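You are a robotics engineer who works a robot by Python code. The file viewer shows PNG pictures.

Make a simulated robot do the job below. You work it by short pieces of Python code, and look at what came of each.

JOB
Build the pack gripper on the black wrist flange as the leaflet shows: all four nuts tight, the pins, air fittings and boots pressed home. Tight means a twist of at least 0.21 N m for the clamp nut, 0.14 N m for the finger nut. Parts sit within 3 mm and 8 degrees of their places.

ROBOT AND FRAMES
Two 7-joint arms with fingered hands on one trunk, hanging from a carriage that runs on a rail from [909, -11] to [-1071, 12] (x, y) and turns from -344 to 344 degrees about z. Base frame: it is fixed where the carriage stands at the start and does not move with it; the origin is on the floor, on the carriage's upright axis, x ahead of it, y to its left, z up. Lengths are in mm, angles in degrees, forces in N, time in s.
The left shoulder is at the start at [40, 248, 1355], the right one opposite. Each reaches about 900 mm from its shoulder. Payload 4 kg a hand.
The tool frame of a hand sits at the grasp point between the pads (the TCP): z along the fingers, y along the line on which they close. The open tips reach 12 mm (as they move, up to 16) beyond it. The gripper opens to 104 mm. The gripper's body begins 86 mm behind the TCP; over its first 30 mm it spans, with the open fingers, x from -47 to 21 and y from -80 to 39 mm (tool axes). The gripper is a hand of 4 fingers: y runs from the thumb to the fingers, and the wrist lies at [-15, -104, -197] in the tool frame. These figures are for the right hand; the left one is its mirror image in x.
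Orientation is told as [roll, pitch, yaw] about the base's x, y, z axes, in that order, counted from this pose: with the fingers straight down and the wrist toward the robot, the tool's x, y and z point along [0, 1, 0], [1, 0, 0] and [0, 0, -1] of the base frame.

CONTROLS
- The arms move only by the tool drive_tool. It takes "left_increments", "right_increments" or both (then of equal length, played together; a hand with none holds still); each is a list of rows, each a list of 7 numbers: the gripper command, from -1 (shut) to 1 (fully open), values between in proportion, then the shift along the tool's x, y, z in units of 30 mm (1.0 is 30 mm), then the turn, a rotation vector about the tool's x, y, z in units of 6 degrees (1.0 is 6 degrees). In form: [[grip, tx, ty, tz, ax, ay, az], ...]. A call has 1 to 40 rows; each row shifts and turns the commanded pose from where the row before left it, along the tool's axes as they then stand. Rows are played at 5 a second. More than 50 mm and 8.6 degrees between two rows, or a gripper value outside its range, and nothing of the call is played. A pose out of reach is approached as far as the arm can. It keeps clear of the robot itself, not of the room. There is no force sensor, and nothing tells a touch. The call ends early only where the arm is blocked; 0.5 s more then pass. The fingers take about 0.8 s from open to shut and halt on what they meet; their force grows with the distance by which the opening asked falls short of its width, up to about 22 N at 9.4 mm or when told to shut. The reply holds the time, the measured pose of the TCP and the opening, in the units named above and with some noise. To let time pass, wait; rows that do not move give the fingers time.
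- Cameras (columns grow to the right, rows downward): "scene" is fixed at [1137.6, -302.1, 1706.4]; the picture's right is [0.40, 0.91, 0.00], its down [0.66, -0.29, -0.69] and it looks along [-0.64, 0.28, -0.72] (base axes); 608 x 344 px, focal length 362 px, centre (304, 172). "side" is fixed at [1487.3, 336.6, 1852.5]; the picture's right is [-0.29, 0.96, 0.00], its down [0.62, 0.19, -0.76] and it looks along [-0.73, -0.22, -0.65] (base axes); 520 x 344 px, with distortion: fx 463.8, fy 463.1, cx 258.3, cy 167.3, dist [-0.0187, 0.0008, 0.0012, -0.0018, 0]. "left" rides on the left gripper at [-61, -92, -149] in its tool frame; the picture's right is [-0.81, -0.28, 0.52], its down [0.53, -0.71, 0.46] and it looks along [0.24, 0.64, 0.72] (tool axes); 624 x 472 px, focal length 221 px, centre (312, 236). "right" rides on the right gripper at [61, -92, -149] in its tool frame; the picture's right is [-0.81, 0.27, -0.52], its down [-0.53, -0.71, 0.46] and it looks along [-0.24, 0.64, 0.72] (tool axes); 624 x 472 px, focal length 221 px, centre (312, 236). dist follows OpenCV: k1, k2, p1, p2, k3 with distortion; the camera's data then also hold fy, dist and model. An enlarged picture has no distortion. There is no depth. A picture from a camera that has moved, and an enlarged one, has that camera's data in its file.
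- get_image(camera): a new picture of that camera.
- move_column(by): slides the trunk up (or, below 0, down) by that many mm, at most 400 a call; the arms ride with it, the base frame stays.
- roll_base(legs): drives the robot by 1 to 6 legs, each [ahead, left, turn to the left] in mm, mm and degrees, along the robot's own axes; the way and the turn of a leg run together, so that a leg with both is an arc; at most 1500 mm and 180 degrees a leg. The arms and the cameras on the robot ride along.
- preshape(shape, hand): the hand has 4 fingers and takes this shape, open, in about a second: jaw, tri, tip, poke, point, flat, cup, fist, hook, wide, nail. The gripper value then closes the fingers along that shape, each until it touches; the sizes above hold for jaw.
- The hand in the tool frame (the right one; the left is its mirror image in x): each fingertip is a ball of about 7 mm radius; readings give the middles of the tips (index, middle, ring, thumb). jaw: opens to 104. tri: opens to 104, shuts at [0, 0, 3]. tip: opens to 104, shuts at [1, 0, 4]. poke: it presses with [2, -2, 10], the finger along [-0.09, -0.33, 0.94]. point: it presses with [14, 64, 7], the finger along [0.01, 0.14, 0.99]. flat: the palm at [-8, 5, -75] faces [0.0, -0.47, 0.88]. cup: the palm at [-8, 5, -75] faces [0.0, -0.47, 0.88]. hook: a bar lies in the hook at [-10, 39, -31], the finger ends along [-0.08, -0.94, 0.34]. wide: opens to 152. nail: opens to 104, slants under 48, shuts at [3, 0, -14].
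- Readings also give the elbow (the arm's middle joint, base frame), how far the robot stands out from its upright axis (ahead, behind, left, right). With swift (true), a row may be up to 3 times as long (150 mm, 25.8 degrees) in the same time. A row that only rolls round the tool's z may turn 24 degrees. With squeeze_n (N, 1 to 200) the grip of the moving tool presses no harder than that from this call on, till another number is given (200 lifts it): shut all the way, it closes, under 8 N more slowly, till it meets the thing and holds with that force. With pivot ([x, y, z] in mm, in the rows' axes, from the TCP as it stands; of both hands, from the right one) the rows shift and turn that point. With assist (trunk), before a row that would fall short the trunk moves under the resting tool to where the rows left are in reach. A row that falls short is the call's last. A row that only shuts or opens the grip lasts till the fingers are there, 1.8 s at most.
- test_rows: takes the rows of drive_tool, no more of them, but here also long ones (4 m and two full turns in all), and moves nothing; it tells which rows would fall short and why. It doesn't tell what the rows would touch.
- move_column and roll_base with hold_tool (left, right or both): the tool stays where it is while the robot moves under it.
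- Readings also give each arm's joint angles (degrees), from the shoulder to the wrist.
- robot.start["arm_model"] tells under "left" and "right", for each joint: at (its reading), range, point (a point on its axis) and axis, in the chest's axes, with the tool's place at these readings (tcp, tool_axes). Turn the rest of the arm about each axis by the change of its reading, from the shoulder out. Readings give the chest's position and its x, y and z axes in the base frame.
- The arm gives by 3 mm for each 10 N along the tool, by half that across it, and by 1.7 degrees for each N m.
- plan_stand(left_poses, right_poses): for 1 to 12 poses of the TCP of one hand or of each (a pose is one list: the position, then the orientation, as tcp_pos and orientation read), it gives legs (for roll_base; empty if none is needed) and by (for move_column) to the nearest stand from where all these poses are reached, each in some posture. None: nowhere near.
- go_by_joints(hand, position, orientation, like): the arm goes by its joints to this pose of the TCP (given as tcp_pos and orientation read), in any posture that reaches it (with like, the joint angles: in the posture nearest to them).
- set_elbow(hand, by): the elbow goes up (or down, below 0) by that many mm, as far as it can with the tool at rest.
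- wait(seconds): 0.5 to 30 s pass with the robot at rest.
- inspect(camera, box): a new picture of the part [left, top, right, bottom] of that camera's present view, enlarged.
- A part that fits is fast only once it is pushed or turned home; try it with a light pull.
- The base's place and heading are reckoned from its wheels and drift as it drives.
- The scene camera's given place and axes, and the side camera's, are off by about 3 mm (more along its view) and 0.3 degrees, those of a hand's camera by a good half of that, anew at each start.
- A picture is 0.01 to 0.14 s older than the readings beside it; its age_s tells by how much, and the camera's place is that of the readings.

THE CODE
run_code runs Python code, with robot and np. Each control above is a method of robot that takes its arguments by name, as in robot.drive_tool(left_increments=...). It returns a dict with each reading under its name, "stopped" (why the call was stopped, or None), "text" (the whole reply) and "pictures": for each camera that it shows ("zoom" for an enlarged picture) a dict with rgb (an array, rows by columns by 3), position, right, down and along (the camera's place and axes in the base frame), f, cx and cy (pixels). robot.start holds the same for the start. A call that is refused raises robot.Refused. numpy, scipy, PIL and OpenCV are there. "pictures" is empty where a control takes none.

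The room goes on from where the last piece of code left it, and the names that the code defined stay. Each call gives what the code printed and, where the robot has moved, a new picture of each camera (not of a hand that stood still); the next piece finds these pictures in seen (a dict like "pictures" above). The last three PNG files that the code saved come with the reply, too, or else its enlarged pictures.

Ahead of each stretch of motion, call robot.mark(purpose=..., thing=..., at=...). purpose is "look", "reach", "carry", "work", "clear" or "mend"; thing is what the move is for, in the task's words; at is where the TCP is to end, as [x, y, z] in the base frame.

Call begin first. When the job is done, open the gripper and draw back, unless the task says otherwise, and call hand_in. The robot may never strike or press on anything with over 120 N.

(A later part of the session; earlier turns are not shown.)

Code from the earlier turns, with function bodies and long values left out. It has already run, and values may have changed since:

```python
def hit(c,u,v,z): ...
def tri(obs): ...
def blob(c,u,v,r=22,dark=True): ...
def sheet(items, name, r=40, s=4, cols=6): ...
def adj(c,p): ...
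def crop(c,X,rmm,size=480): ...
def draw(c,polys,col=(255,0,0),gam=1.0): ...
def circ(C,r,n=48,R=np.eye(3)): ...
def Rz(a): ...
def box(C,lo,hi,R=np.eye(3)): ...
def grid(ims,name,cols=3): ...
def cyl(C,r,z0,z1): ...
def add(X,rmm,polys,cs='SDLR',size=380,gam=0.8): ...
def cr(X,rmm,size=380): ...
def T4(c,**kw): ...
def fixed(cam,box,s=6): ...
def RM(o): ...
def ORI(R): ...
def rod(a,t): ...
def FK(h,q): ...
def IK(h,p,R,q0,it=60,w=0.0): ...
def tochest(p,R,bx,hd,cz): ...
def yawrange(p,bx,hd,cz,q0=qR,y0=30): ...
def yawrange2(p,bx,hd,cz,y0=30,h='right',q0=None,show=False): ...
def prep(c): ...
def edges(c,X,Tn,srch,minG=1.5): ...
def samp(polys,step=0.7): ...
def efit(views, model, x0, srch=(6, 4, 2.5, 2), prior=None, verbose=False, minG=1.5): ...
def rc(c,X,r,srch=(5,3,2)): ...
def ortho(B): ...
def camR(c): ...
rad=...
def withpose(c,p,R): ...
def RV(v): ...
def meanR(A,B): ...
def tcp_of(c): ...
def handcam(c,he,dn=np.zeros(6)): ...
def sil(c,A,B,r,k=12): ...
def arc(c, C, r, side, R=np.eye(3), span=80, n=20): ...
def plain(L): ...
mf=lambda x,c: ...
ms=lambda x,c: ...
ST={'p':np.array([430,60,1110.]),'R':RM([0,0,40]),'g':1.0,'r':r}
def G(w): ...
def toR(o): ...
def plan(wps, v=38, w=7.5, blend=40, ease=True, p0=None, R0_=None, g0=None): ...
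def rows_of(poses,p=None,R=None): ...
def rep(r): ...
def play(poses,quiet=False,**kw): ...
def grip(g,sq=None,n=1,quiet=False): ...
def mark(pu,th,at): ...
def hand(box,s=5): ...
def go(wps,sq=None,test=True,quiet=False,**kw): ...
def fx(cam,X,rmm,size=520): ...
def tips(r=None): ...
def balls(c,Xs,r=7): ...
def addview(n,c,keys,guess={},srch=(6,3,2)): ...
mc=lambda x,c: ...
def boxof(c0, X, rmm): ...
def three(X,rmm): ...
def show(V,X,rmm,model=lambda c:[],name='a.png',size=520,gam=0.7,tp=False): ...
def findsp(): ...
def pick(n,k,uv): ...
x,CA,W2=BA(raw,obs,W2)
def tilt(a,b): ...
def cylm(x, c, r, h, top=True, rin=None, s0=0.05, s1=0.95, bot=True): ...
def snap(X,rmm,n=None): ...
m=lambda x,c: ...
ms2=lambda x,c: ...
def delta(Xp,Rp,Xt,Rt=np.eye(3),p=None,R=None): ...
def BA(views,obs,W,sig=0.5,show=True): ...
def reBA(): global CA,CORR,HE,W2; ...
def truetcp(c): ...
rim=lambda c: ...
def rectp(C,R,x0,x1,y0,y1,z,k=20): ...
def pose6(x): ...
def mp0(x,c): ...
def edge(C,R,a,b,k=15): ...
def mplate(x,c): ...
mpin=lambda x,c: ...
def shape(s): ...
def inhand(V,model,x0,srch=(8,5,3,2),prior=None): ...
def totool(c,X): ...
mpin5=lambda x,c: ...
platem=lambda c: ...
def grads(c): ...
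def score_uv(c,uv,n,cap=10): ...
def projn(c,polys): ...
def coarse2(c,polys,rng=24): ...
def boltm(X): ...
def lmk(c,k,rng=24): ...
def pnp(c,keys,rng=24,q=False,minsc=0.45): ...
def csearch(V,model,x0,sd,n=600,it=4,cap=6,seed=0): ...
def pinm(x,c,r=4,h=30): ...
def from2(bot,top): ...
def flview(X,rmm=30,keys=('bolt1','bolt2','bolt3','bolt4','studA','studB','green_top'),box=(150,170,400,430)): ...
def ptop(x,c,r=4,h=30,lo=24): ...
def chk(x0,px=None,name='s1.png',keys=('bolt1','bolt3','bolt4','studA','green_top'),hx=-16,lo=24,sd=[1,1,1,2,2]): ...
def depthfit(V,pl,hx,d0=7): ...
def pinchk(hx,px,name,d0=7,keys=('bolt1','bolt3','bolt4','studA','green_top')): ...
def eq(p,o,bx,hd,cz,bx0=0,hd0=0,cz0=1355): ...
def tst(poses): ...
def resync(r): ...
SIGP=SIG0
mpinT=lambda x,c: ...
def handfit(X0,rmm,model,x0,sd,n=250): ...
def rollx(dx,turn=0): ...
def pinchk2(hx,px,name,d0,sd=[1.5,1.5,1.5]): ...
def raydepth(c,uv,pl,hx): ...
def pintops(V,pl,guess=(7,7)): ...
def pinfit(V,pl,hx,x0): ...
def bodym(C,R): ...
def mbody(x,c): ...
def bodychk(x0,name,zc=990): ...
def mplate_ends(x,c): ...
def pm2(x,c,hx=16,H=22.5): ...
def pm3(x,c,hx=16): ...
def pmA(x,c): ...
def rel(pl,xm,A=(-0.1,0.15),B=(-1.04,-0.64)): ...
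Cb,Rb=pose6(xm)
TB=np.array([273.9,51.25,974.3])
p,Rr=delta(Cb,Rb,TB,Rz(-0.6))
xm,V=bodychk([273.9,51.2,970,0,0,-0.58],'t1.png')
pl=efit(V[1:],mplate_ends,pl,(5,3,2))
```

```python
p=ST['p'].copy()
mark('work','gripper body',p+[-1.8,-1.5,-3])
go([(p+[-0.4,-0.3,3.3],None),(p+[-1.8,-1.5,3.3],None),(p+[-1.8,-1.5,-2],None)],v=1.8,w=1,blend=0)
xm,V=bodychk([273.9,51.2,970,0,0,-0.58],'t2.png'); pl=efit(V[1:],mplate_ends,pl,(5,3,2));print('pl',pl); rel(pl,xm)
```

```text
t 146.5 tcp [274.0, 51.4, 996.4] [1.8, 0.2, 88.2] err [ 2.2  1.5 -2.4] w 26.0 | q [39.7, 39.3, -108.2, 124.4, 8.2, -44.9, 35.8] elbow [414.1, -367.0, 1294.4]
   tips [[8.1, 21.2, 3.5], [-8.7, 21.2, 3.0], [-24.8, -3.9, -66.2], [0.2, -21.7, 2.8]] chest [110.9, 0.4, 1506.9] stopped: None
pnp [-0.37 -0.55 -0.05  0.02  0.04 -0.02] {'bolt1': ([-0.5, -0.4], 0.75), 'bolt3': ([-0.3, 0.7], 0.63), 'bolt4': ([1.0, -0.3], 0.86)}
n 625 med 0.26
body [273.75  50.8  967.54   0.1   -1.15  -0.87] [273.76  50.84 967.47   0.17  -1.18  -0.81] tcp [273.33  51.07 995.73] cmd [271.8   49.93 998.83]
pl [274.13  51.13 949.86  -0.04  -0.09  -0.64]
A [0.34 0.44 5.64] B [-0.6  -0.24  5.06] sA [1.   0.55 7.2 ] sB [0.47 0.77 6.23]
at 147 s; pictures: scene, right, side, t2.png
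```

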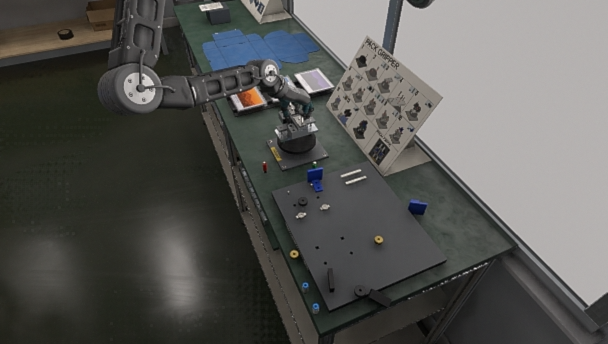

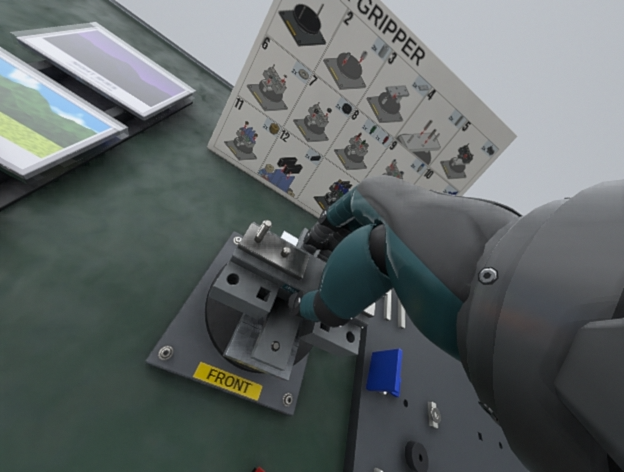

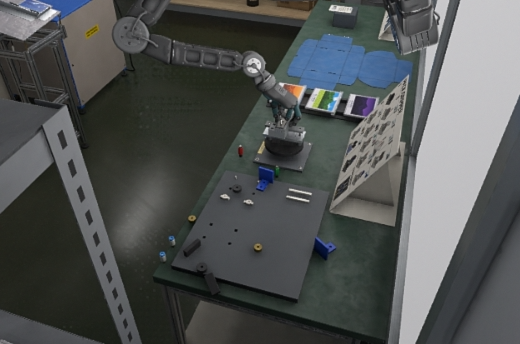

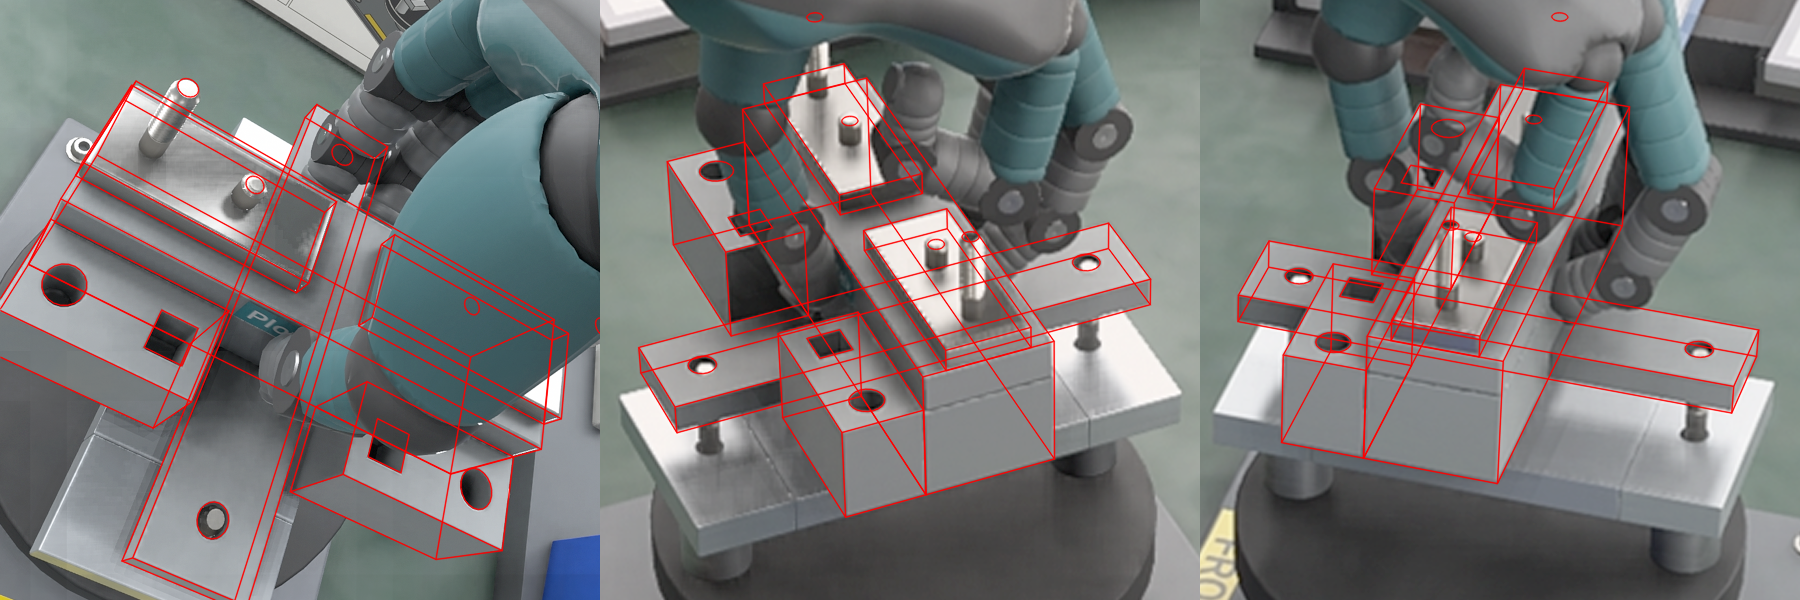

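```python
Cb,Rb=pose6(xm); TB=np.array([274.3,51.3,964])
p,Rr=delta(Cb,Rb,TB,Rz(-0.6)); print(p,ORI(Rr))
mark('work','gripper body',p-[0,0,16.5])
go([(p,Rr),(p-[0,0,16.5],Rr)],v=3.5,w=1,blend=0)
xm,V=bodychk([274.3,51.3,951,0,0,-0.58],'t1.png',zc=975); pl=efit(V[1:],mplate_ends,pl,(5,3,2));print('pl',pl); rel(pl,xm)
```

```text
[272.99  50.49 995.36] [ 3.21  0.4  88.59]
t 148.4 tcp [275.3, 51.3, 978.3] [3.1, 0.0, 88.4] err [ 2.3  0.8 -0.6] w 23.9 | q [40.0, 38.3, -109.3, 121.0, 8.9, -41.5, 36.4] elbow [417.0, -363.1, 1288.9]
   tips [[8.2, 19.8, 3.9], [-7.5, 18.6, 3.1], [-24.8, -3.9, -66.2], [-0.1, -19.9, 2.8]] chest [110.5, -0.7, 1504.9] stopped: None
pnp [-0.21  0.02 -0.54  0.01  0.01  0.03] {'bolt1': ([-0.1, -0.8], 0.71), 'bolt3': ([-0.4, 0.5], 0.67), 'bolt4': ([0.7, 0.3], 0.77)}
n 619 med 0.28
body [273.83  51.27 949.77  -0.08  -0.11  -1.1 ] [273.96  51.15 949.84  -0.1    0.03  -1.  ] tcp [274.45  51.75 977.83] cmd [272.99  50.49 978.86]
pl [274.37  51.3  949.97  -0.11  -0.19  -0.51]
A [ 0.32  0.1  23.13] B [-0.61 -0.4  23.21] sA [ 0.93  0.1  24.7 ] sB [ 0.04  0.32 24.17]
at 148 s; pictures: scene, right, side, t1.png
```

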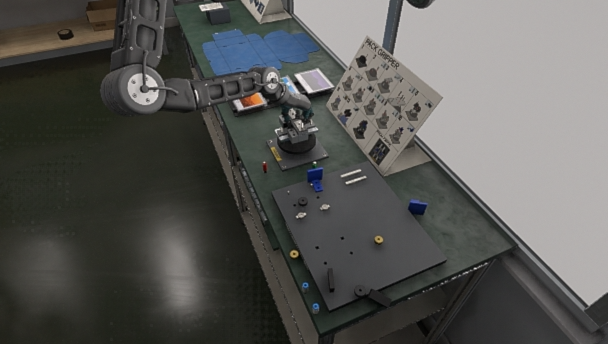

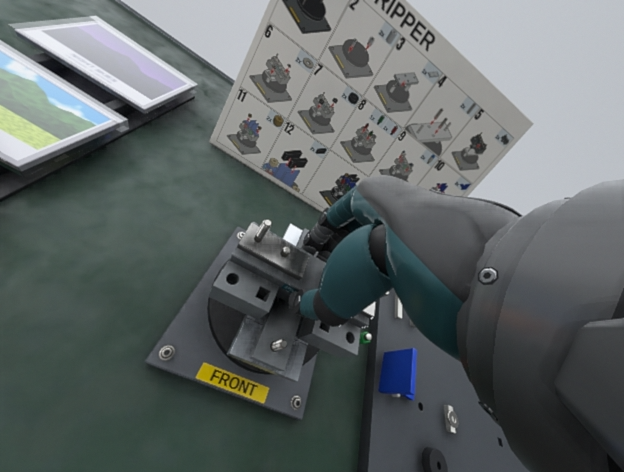

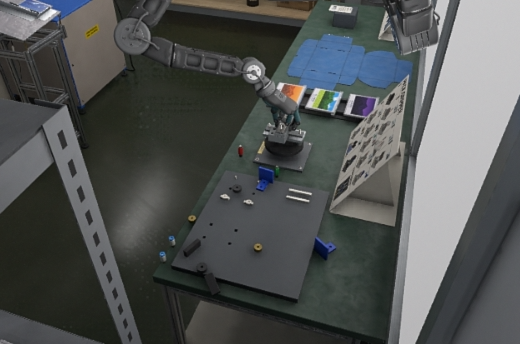

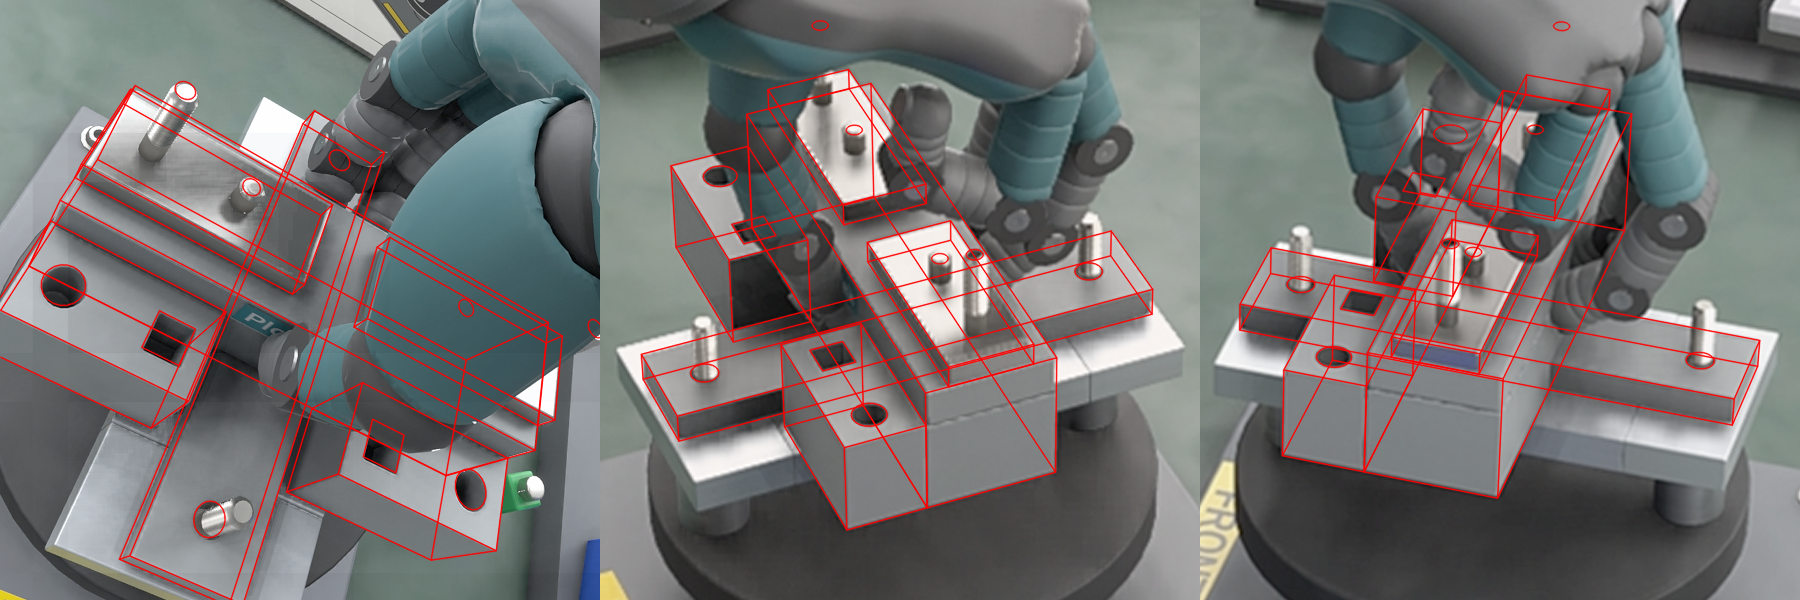

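```python
print({k:np.round(v,1).tolist() for k,v in W2.items()})
ims=[]
for k in ('w1','w2'):
    X=np.array(W2[k]); 
    for cam in('scene','side'):
        c=fx(cam,X,30); ims.append(draw(crop(c,X-[0,0,3],25,600),[circ(X,9,32),circ(X,3.5,24)],gam=0.7))
grid(ims,'t2.png',2)
```

```text
{'bolt1': [341.5, -22.4, 874.1], 'bolt2': [343.2, 123.7, 874.3], 'green_top': [398.6, 61.2, 906.0], 'sp1': [394.0, 113.2, 888.1], 'sp2': [705.3, -39.1, 906.2], 'pl_h1': [484.9, 102.2, 896.1], 'pl_h2': [486.1, 206.3, 896.1], 'pl_p1': [469.6, 154.4, 896.0], 'pl_p2': [501.6, 154.1, 896.0], 'nutK1': [516.6, -32.2, 894.8], 'nutK2': [824.4, -19.2, 894.4], 'w1': [558.3, -56.7, 888.3], 'w2': [559.3, 18.0, 887.5], 'br1': [659.5, -120.7, 876.3], 'br2': [719.7, 97.9, 894.0], 'fit1': [761.2, -133.9, 897.3], 'fit2': [818.3, -133.6, 897.4], 'pinB': [623.6, 382.4, 889.6], 'tray1': [433.0, -100.2, 877.3], 'tray2': [832.5, -104.4, 877.3], 'tray3': [836.1, 235.3, 877.1], 'hole1': [511.2, -56.2, 878.1], 'hole2': [512.1, 18.8, 878.2], 'hole3': [718.2, -58.4, 878.3], 'hole4': [719.0, 16.7, 878.3], 'sq1': [668.1, -57.7, 878.1], 'sq2': [668.9, 17.3, 878.1], 'b_h1': [609.9, 100.8, 886.4], 'b_h2': [611.1, 204.8, 886.1], 'b_f1': [559.3, 125.3, 904.2], 'b_f2': [661.2, 124.3, 904.4], 'b_s1': [583.1, 125.2, 904.4], 'b_s2': [637.1, 124.5, 904.3], 'b_st1': [560.4, 153.4, 942.4], 'b_st2': [660.4, 152.2, 942.6], 'f1_h1': [461.0, 36.8, 885.0], 'f1_h2': [483.2, 34.1, 885.1], 'studB': [274.9, 103.6, 973.9], 'sp1b': [387.0, 209.8, 888.2], 'bolt3': [205.6, -21.1, 873.4], 'bolt4': [207.2, 125.5, 873.3], 'studA': [273.9, -0.7, 974.6]}
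at 148 s; pictures: t2.png
```

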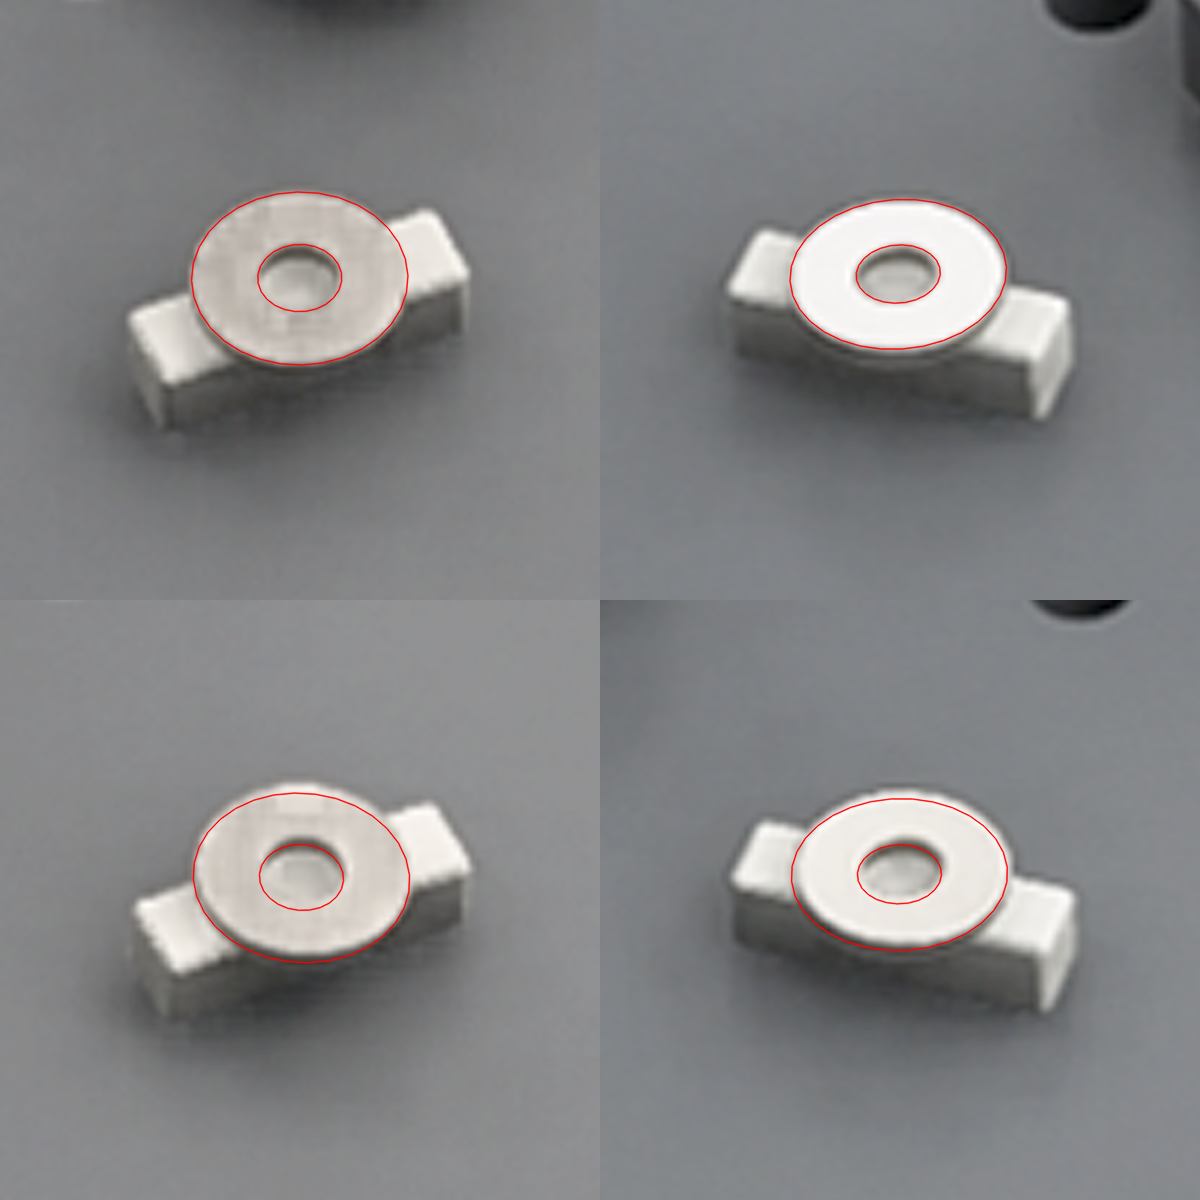

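```python
print(rad,SIGP)
def mwash(x,c,ro=9,ri=3.5):
    R=tilt(x[3],x[4]) if len(x)>3 else np.eye(3); C=np.array(x[:3])
    return [arc(c,C,ro,-1,R,span=100,n=24),arc(c,C-R[:,2]*1.6,ro,1,R,span=70,n=16),circ(C,ri,20,R)]
for k in('w1','w2'):
    V=[fx('scene',W2[k],30),fx('side',W2[k],30)]
    x=efit(V,lambda x,c:[circ(x[:3],x[3],40),circ(x[:3],x[4],20)],list(W2[k])+[9,3.5],(6,4,3,2),verbose=True);print(k,x)
```

```text
{'sp1': 9, 'sp2': 9, 'pl_h1': 3.5, 'pl_h2': 3.5, 'pl_p1': 4.1, 'pl_p2': 4.1, 'b_h1': 3.45, 'b_h2': 3.45, 'b_f1': 4.2, 'b_f2': 4.2, 'w1': 9.2, 'w2': 9.2, 'f1_h1': 3.3, 'f1_h2': 3.3, 'hole1': 4.5, 'hole2': 4.5, 'hole3': 4.2, 'hole4': 4.2, 'br1': 10.7, 'br2': 10.6, 'nutK1': 13.6, 'nutK2': 13.6, 'green_top': 3.85, 'bolt1': 2.1, 'bolt2': 2.1, 'studB': 1.97, 'sp1b': 8.8, 'bolt3': 2.1, 'bolt4': 2.1, 'studA': 1.97} [0.6, 0.6, 0.6, 0.08, 0.08, 0.08]
n 119 med 0.18
w1 [558.35 -56.72 888.35   8.91   3.48]
n 117 med 0.13
w2 [559.14  18.3  888.29   8.93   3.46]
at 148 s; pictures: 1353_zoom.png, 1354_zoom.png, 1355_zoom.png
```

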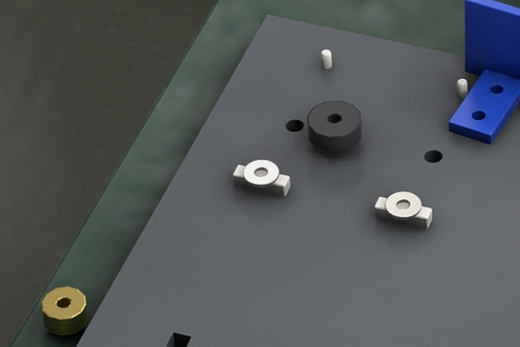

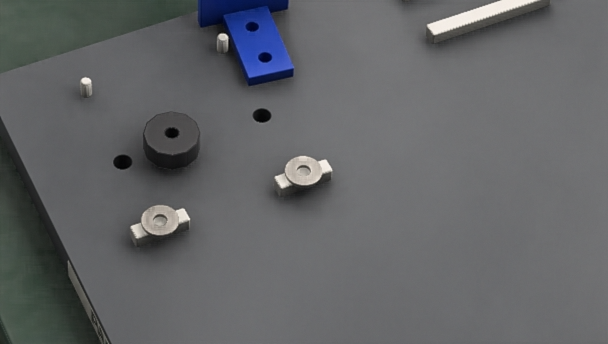

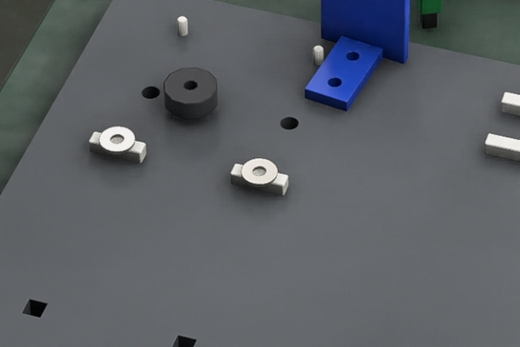

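```python
W2['w1']=np.array([558.35,-56.72,888.35]);W2['w2']=np.array([559.14,18.3,888.3])
def chain(L):
    poses=[(np.array(p,float),toR(o),0) for p,o in L]
    t=robot.test_rows(right_increments=rows_of(poses)); print(t['text']); return t
SA=np.array([273.85,-0.66,974.2]);SB=np.array([274.87,103.56,974.2])
chain([([274,51,1040],88),([420,0,1030],45),([558,-57,930],0),([558,-57,890],0),([558,-57,950],0),([380,-30,1010],0),([274,-1,1000],0),([274,-1,968],0),([274,-1,972],-22),([274,-1,972],45),([274,-1,1010],0),([559,18,890],0),([275,104,970],90),([275,104,970],140),([275,104,970],0),([275,104,970],-30)])
```

```text
every row is in reach
right fingertips at the last pose, as now bent (base frame): [[297.0, 102.0, 963.0], [289.0, 89.0, 964.0], [261.0, 85.0, 1033.0], [260.0, 115.0, 964.0]]
at 148 s; pictures: scene, side
```

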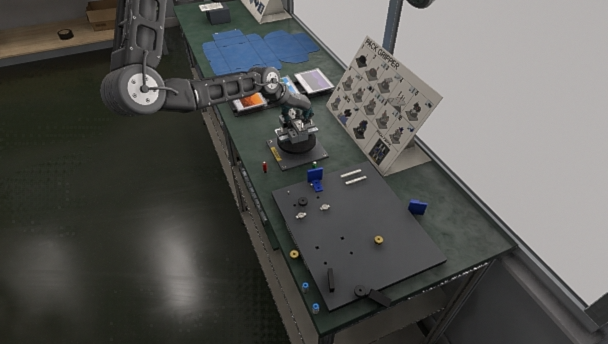

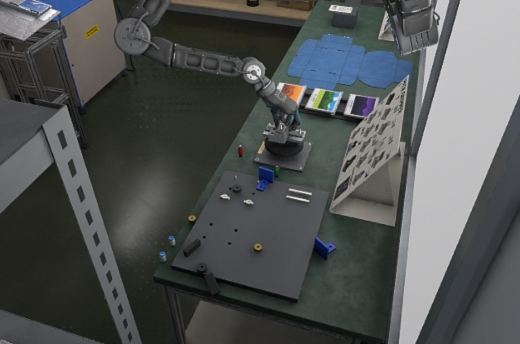

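```python
p=ST['p'].copy()
mark('clear','gripper body',p+[0,0,60])
play([(p+[0.5,0.3,0.7],ST['R'],G(44))],quiet=True)
w1=W2['w1']
go([(p+[1,0,14],None,G(46)),(p+[1,0,62],88,G(46))],v=25,quiet=True)
mark('reach','washer',w1+[0,0,40])
go([([400,0,1040],50,G(60)),(w1+[0,0,45],0,G(80))])
shape('tip')
go([(w1+[1,-0.8,17],0,G(30))],v=12)
V=[pnp(hand([150,130,440,400],6),('w1','w2','hole1','hole2','nutK1','f1_h1','f1_h2','br1')),fx('scene',w1+[0,0,8],35),fx('side',w1+[0,0,8],35)]
print('true',truetcp(V[0])[0],'cmd',ST['p'],'washer in tool',totool(V[0],w1))
show(V,w1+[0,0,8],35,lambda c:[circ(w1,9)],name='t1.png',tp=True,size=600)
```

```text
t 153.9 tcp [561.3, -57.1, 931.8] [0.5, 0.0, -0.4] err [ 2.9 -0.4 -1.6] w 78.8 | q [28.1, 41.0, -79.8, 101.0, -2.7, -67.7, 95.5] elbow [382.0, -385.6, 1275.6]
   tips [[7.7, 47.3, 3.9], [-8.5, 47.2, 3.7], [-25.0, -7.4, -56.1], [0.4, -47.9, 3.1]] chest [110.6, -1.3, 1505.7] stopped: None
t 154.8 tcp [560.9, -57.0, 932.0] [0.2, -0.1, -0.3] err [ 2.5 -0.3 -1.4] w 96.2 | q [28.1, 41.0, -79.8, 101.1, -2.8, -67.8, 95.5] elbow [382.0, -385.6, 1275.6]
   tips [[0.7, 57.5, 2.2], [-8.7, -3.6, -42.3], [-25.0, -7.4, -56.1], [0.3, -60.3, 1.7]] chest [110.6, -1.3, 1505.7] stopped: None
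t 156.3 tcp [560.2, -57.5, 903.3] [0.2, -0.1, -0.3] err [ 0.9  0.  -2.1] w 34.1 | q [26.6, 38.6, -80.1, 95.5, -5.0, -64.4, 96.7] elbow [377.8, -374.2, 1263.6]
   tips [[0.0, 24.3, 3.9], [-9.9, -3.9, -46.8], [-25.0, -7.4, -56.1], [0.2, -25.1, 2.9]] chest [110.6, -1.3, 1505.7] stopped: None
pnp [ 0.29  0.55  0.07 -0.01 -0.02  0.06] {'w1': ([0.5, -0.1], 0.54), 'w2': ([-1.4, -1.0], 0.63), 'hole1': ([-0.6, -0.2], 0.68), 'hole2': ([1.1, 1.0], 0.7)}
true [560.94 -56.71 903.46] cmd [559.35 -57.52 905.35] washer in tool [-0.09 -2.63 15.1 ]
at 156 s; pictures: scene, right, side, t1.png
```

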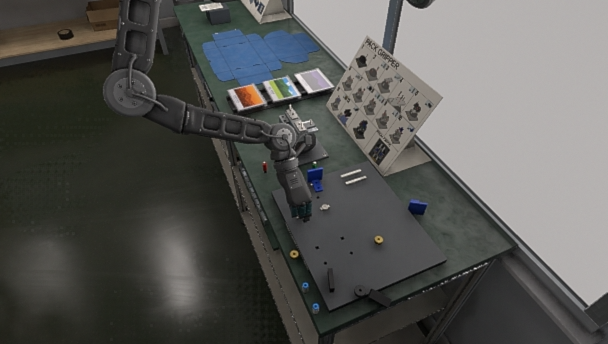

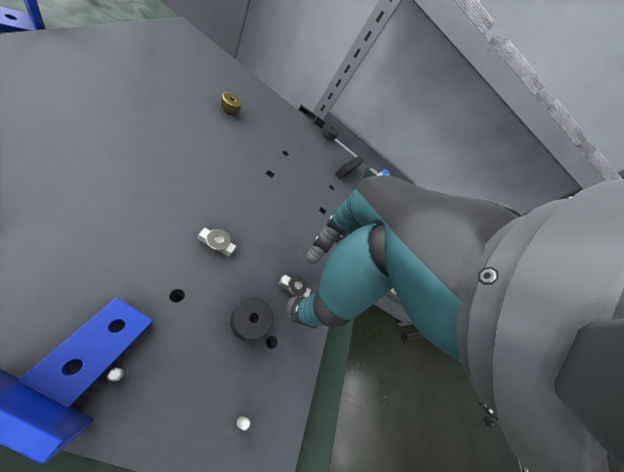

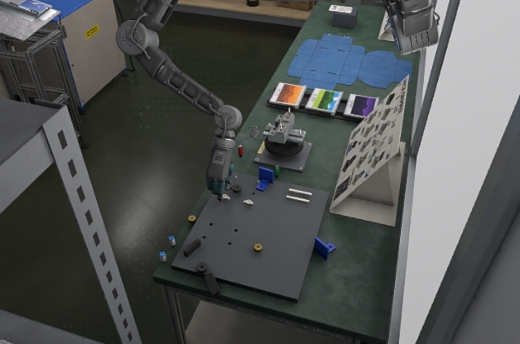

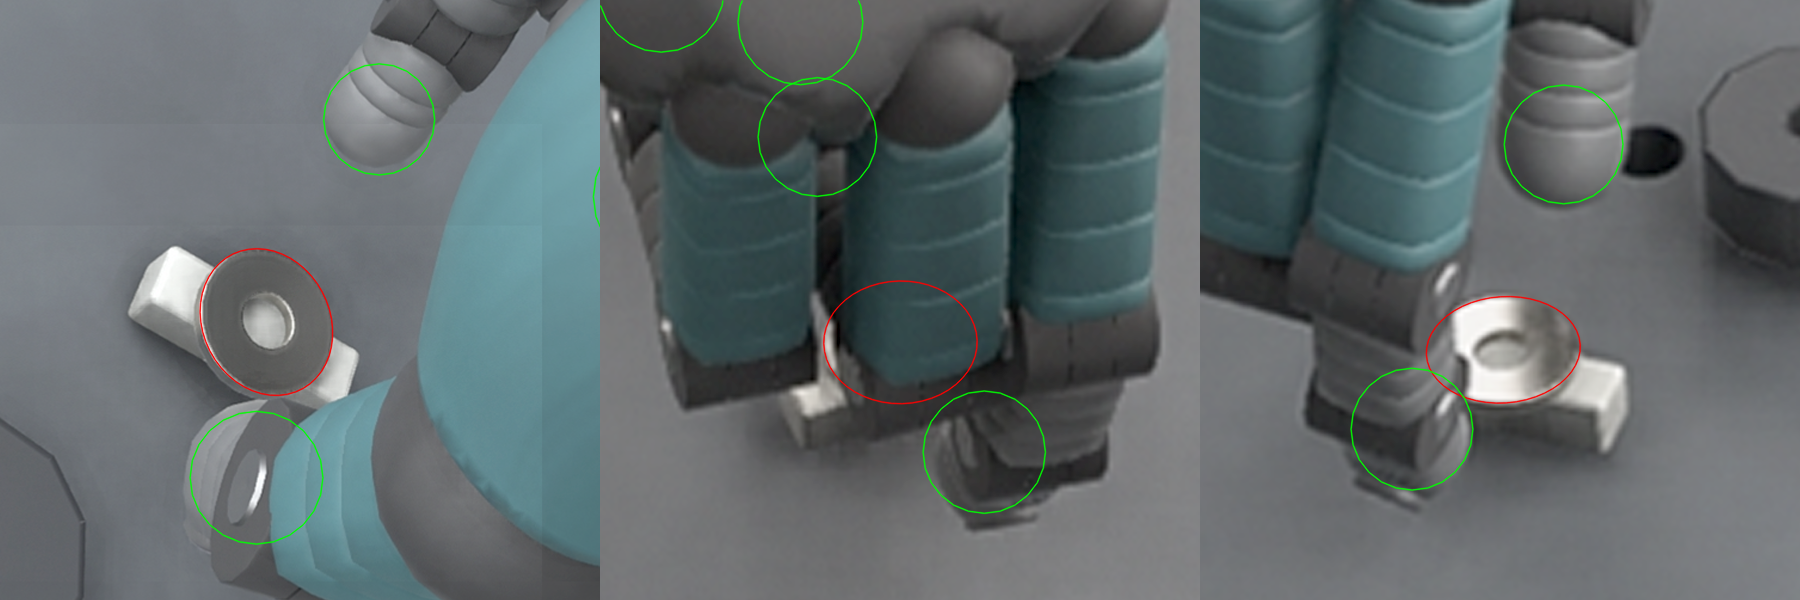

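```python
p=ST['p']+[-2.0,-0.4,-12.5]
mark('reach','washer',p)
go([(p+[0,0,5],None,G(26)),(p,None,G(24))],v=6,blend=3,quiet=True)
grip(-1,7)
V=[pnp(hand([150,130,440,400],6),('w2','hole1','hole2','nutK1','f1_h1','f1_h2','br1')),fx('scene',w1+[0,0,8],35),fx('side',w1+[0,0,8],35)]
print('true',truetcp(V[0])[0],'cmd',ST['p'],'washer in tool',totool(V[0],w1))
show(V,w1+[0,0,2],25,lambda c:[circ(w1,9)],name='t2.png',tp=True,size=600)
```

```text
t 158.9 tcp [560.2, -57.6, 889.8] [0.2, -0.1, -0.3] err [ 2.9  0.3 -3.1] w 15.0 | q [25.9, 37.5, -80.1, 92.9, -6.0, -62.9, 97.4] elbow [373.3, -370.8, 1260.7]
   tips [[1.1, 7.9, 2.0], [-7.8, -4.2, -51.7], [-24.9, -7.0, -59.8], [0.9, -10.6, 2.1]] chest [110.5, -1.3, 1505.7] stopped: None
pnp [-0.22  0.49 -0.03  0.   -0.01  0.04] {'w2': ([-4.2, -2.1], 0.63), 'hole1': ([-0.3, 0.1], 0.66), 'hole2': ([0.7, 0.7], 0.76)}
true [560.   -57.07 890.22] cmd [557.35 -57.92 892.85] washer in tool [ 0.34 -1.66  1.87]
at 159 s; pictures: scene, right, side, t2.png
```

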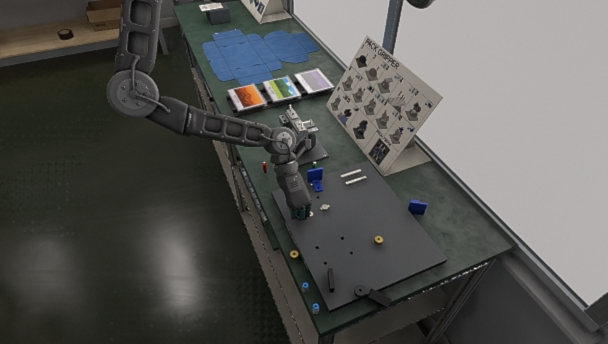

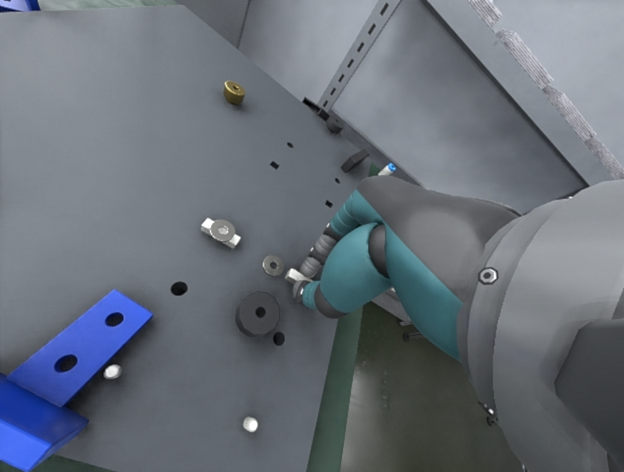

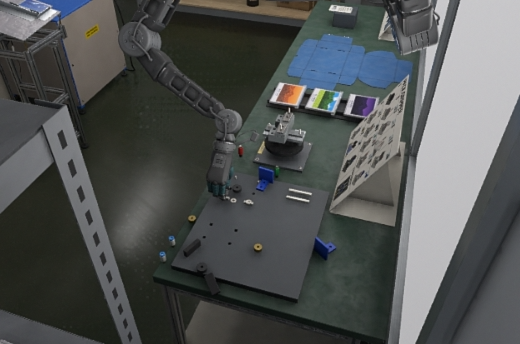

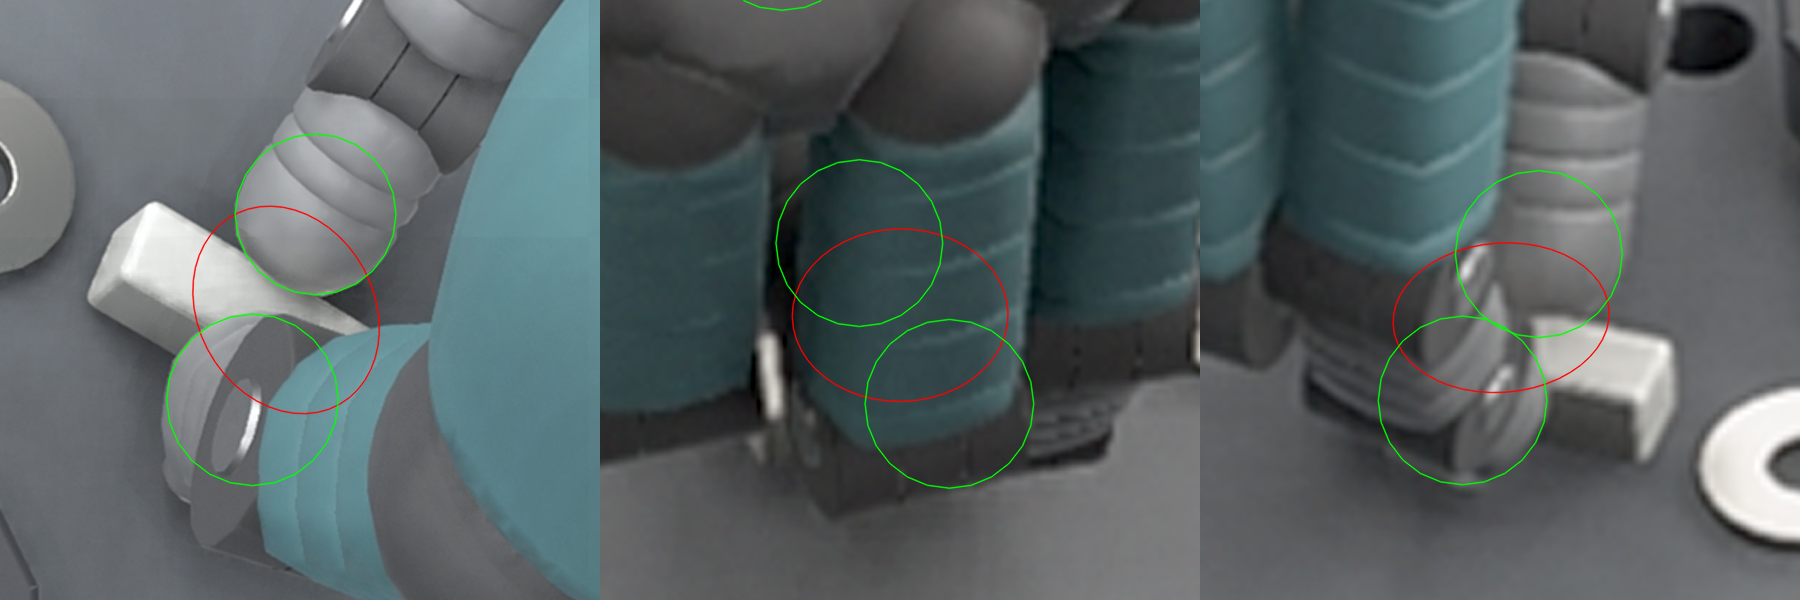

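```python
c=V[0]; X0=hit(seen['right'],273,265,880); print(X0)
V=[pnp(hand([150,130,440,400],6),('hole1','hole2','nutK1')),fx('scene',X0,45),fx('side',X0,45)]
x=efit([V[0],V[2]],lambda x,c:[circ(x[:3],8.92,40),circ(x[:3],3.47,20)],X0,(12,8,4,3,2),verbose=True);print(x); wl=x.copy()
show(V,x,45,lambda c:[circ(x,8.92),circ(x,3.47)],name='t1.png',size=600)
```

```text
[559.95 -27.63 880.  ]
pnp [-0.19  0.41 -0.27 -0.01 -0.    0.02] {'hole1': ([-0.0, -0.2], 0.65), 'hole2': ([-0.1, 0.2], 0.76)}
n 120 med 0.37
[559.34 -29.31 880.27]
at 159 s; pictures: t1.png
```

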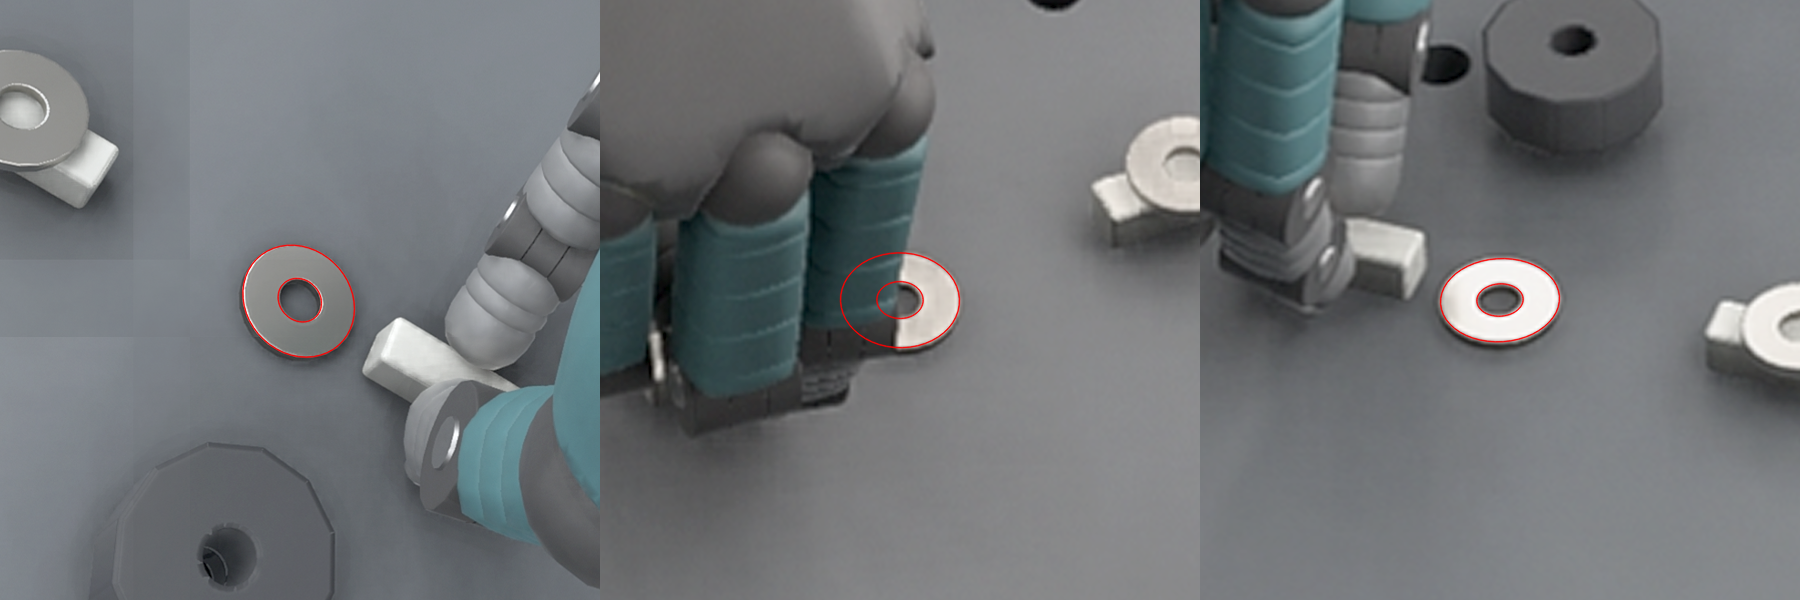

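```python
p=ST['p'].copy()
mark('mend','washer',[559,-29,905])
play([(p+[0,0,1],ST['R'],G(24))],quiet=True,squeeze_n=200)
go([(p+[0,2,22],0,G(40)),([558,-29.8,922],-35,G(60))],v=15,quiet=True)
shape('nail')
go([([558,-29.8,900],-35,G(28)),([558,-29.8,898],-35,G(28))],v=9)
X=np.array([559.3,-29.3,898])
V=[pnp(hand([130,110,440,420],6),('w2','hole1','hole2','nutK1','f1_h1','f1_h2','br1')),fx('scene',X,45),fx('side',X,45)]
print('true',truetcp(V[0])[0],'cmd',ST['p'],'washer in tool',totool(V[0],wl))
show(V,X,42,lambda c:[circ(wl,9)],name='t2.png',tp=True,size=660)
```

```text
t 163.1 tcp [559.7, -29.3, 920.7] [0.4, 0.1, -35.0] err [ 1.7  0.5 -1.3] w 101.0 | q [23.9, 24.2, -71.1, 88.3, -2.9, -90.1, 115.0] elbow [367.0, -301.8, 1229.9]
   tips [[-0.1, 56.6, 3.1], [-8.7, -3.5, -47.2], [-25.0, -6.7, -55.1], [0.4, -58.6, 1.8]] chest [110.0, -0.8, 1507.0] stopped: None
t 164.4 tcp [560.5, -28.4, 895.7] [0.3, 0.1, -35.1] err [ 2.5  1.4 -2.3] w 38.3 | q [23.4, 22.2, -71.4, 83.1, -4.0, -86.7, 115.9] elbow [362.0, -294.0, 1223.7]
   tips [[1.6, 22.6, -14.2], [-8.7, -3.5, -47.2], [-25.0, -6.7, -55.1], [1.0, -25.3, -15.8]] chest [110.0, -0.8, 1507.0] stopped: None
pnp [-0.13 -0.11 -0.17  0.   -0.01 -0.01] {'w2': ([0.3, 0.1], 0.81), 'hole2': ([-0.2, -0.1], 0.71)}
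true [560.8  -27.88 896.49] cmd [558.  -29.8 898. ] washer in tool [-2.12 -0.34 16.21]
at 165 s; pictures: scene, right, side, t2.png
```

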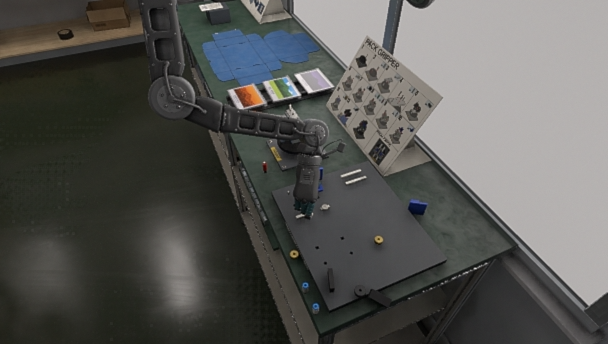

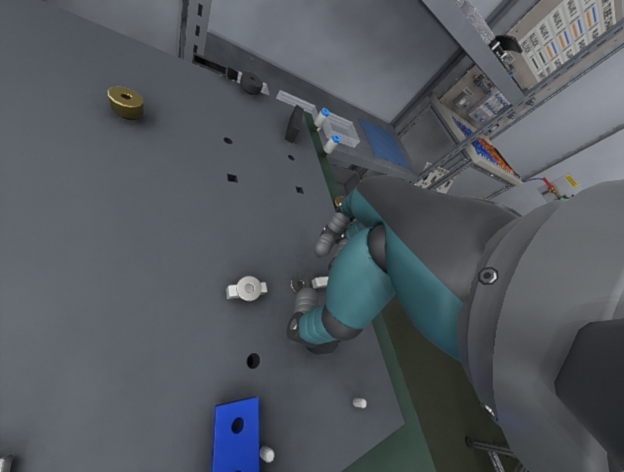

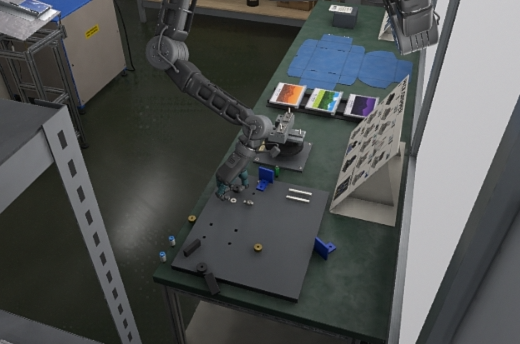

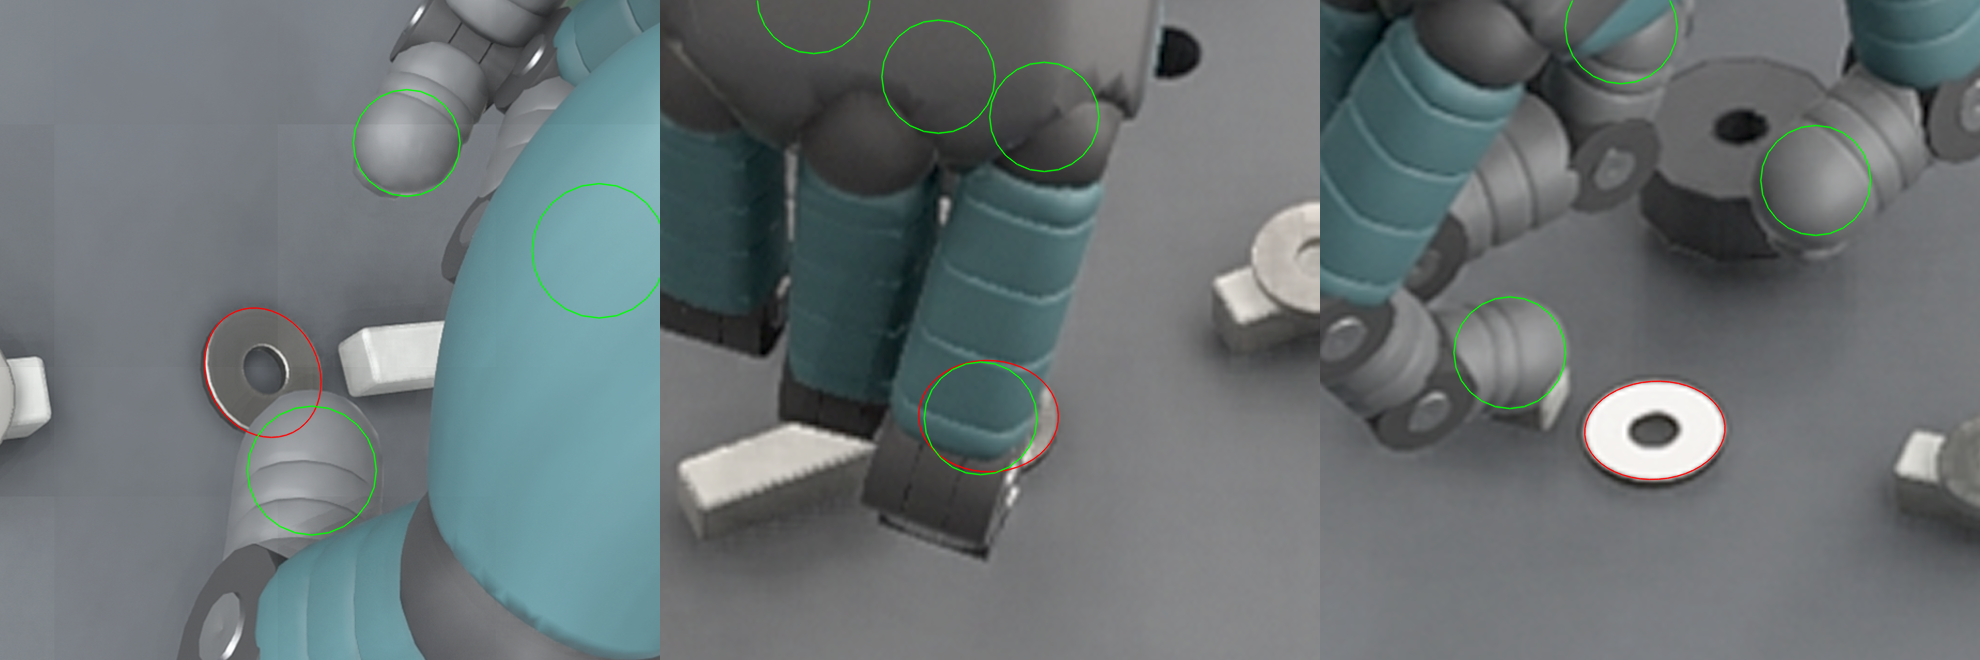

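```python
r=ST['r']; Tp=tips()
print(Tp)
ims=[]
for c in V:
    for k in (0,3): ims.append(draw(crop(c,Tp[k]-[0,0,2],18,500),[(b,(0,255,0)) for b in balls(c,Tp[[k]])],gam=0.6))
grid([ims[0],ims[2],ims[4],ims[1],ims[3],ims[5]],'t1.png',3)
```

```text
[[579.89 -40.16 909.87]
 [552.56 -33.75 942.86]
 [540.56 -45.29 950.68]
 [540.35 -13.12 911.55]]
at 165 s; pictures: t1.png
```

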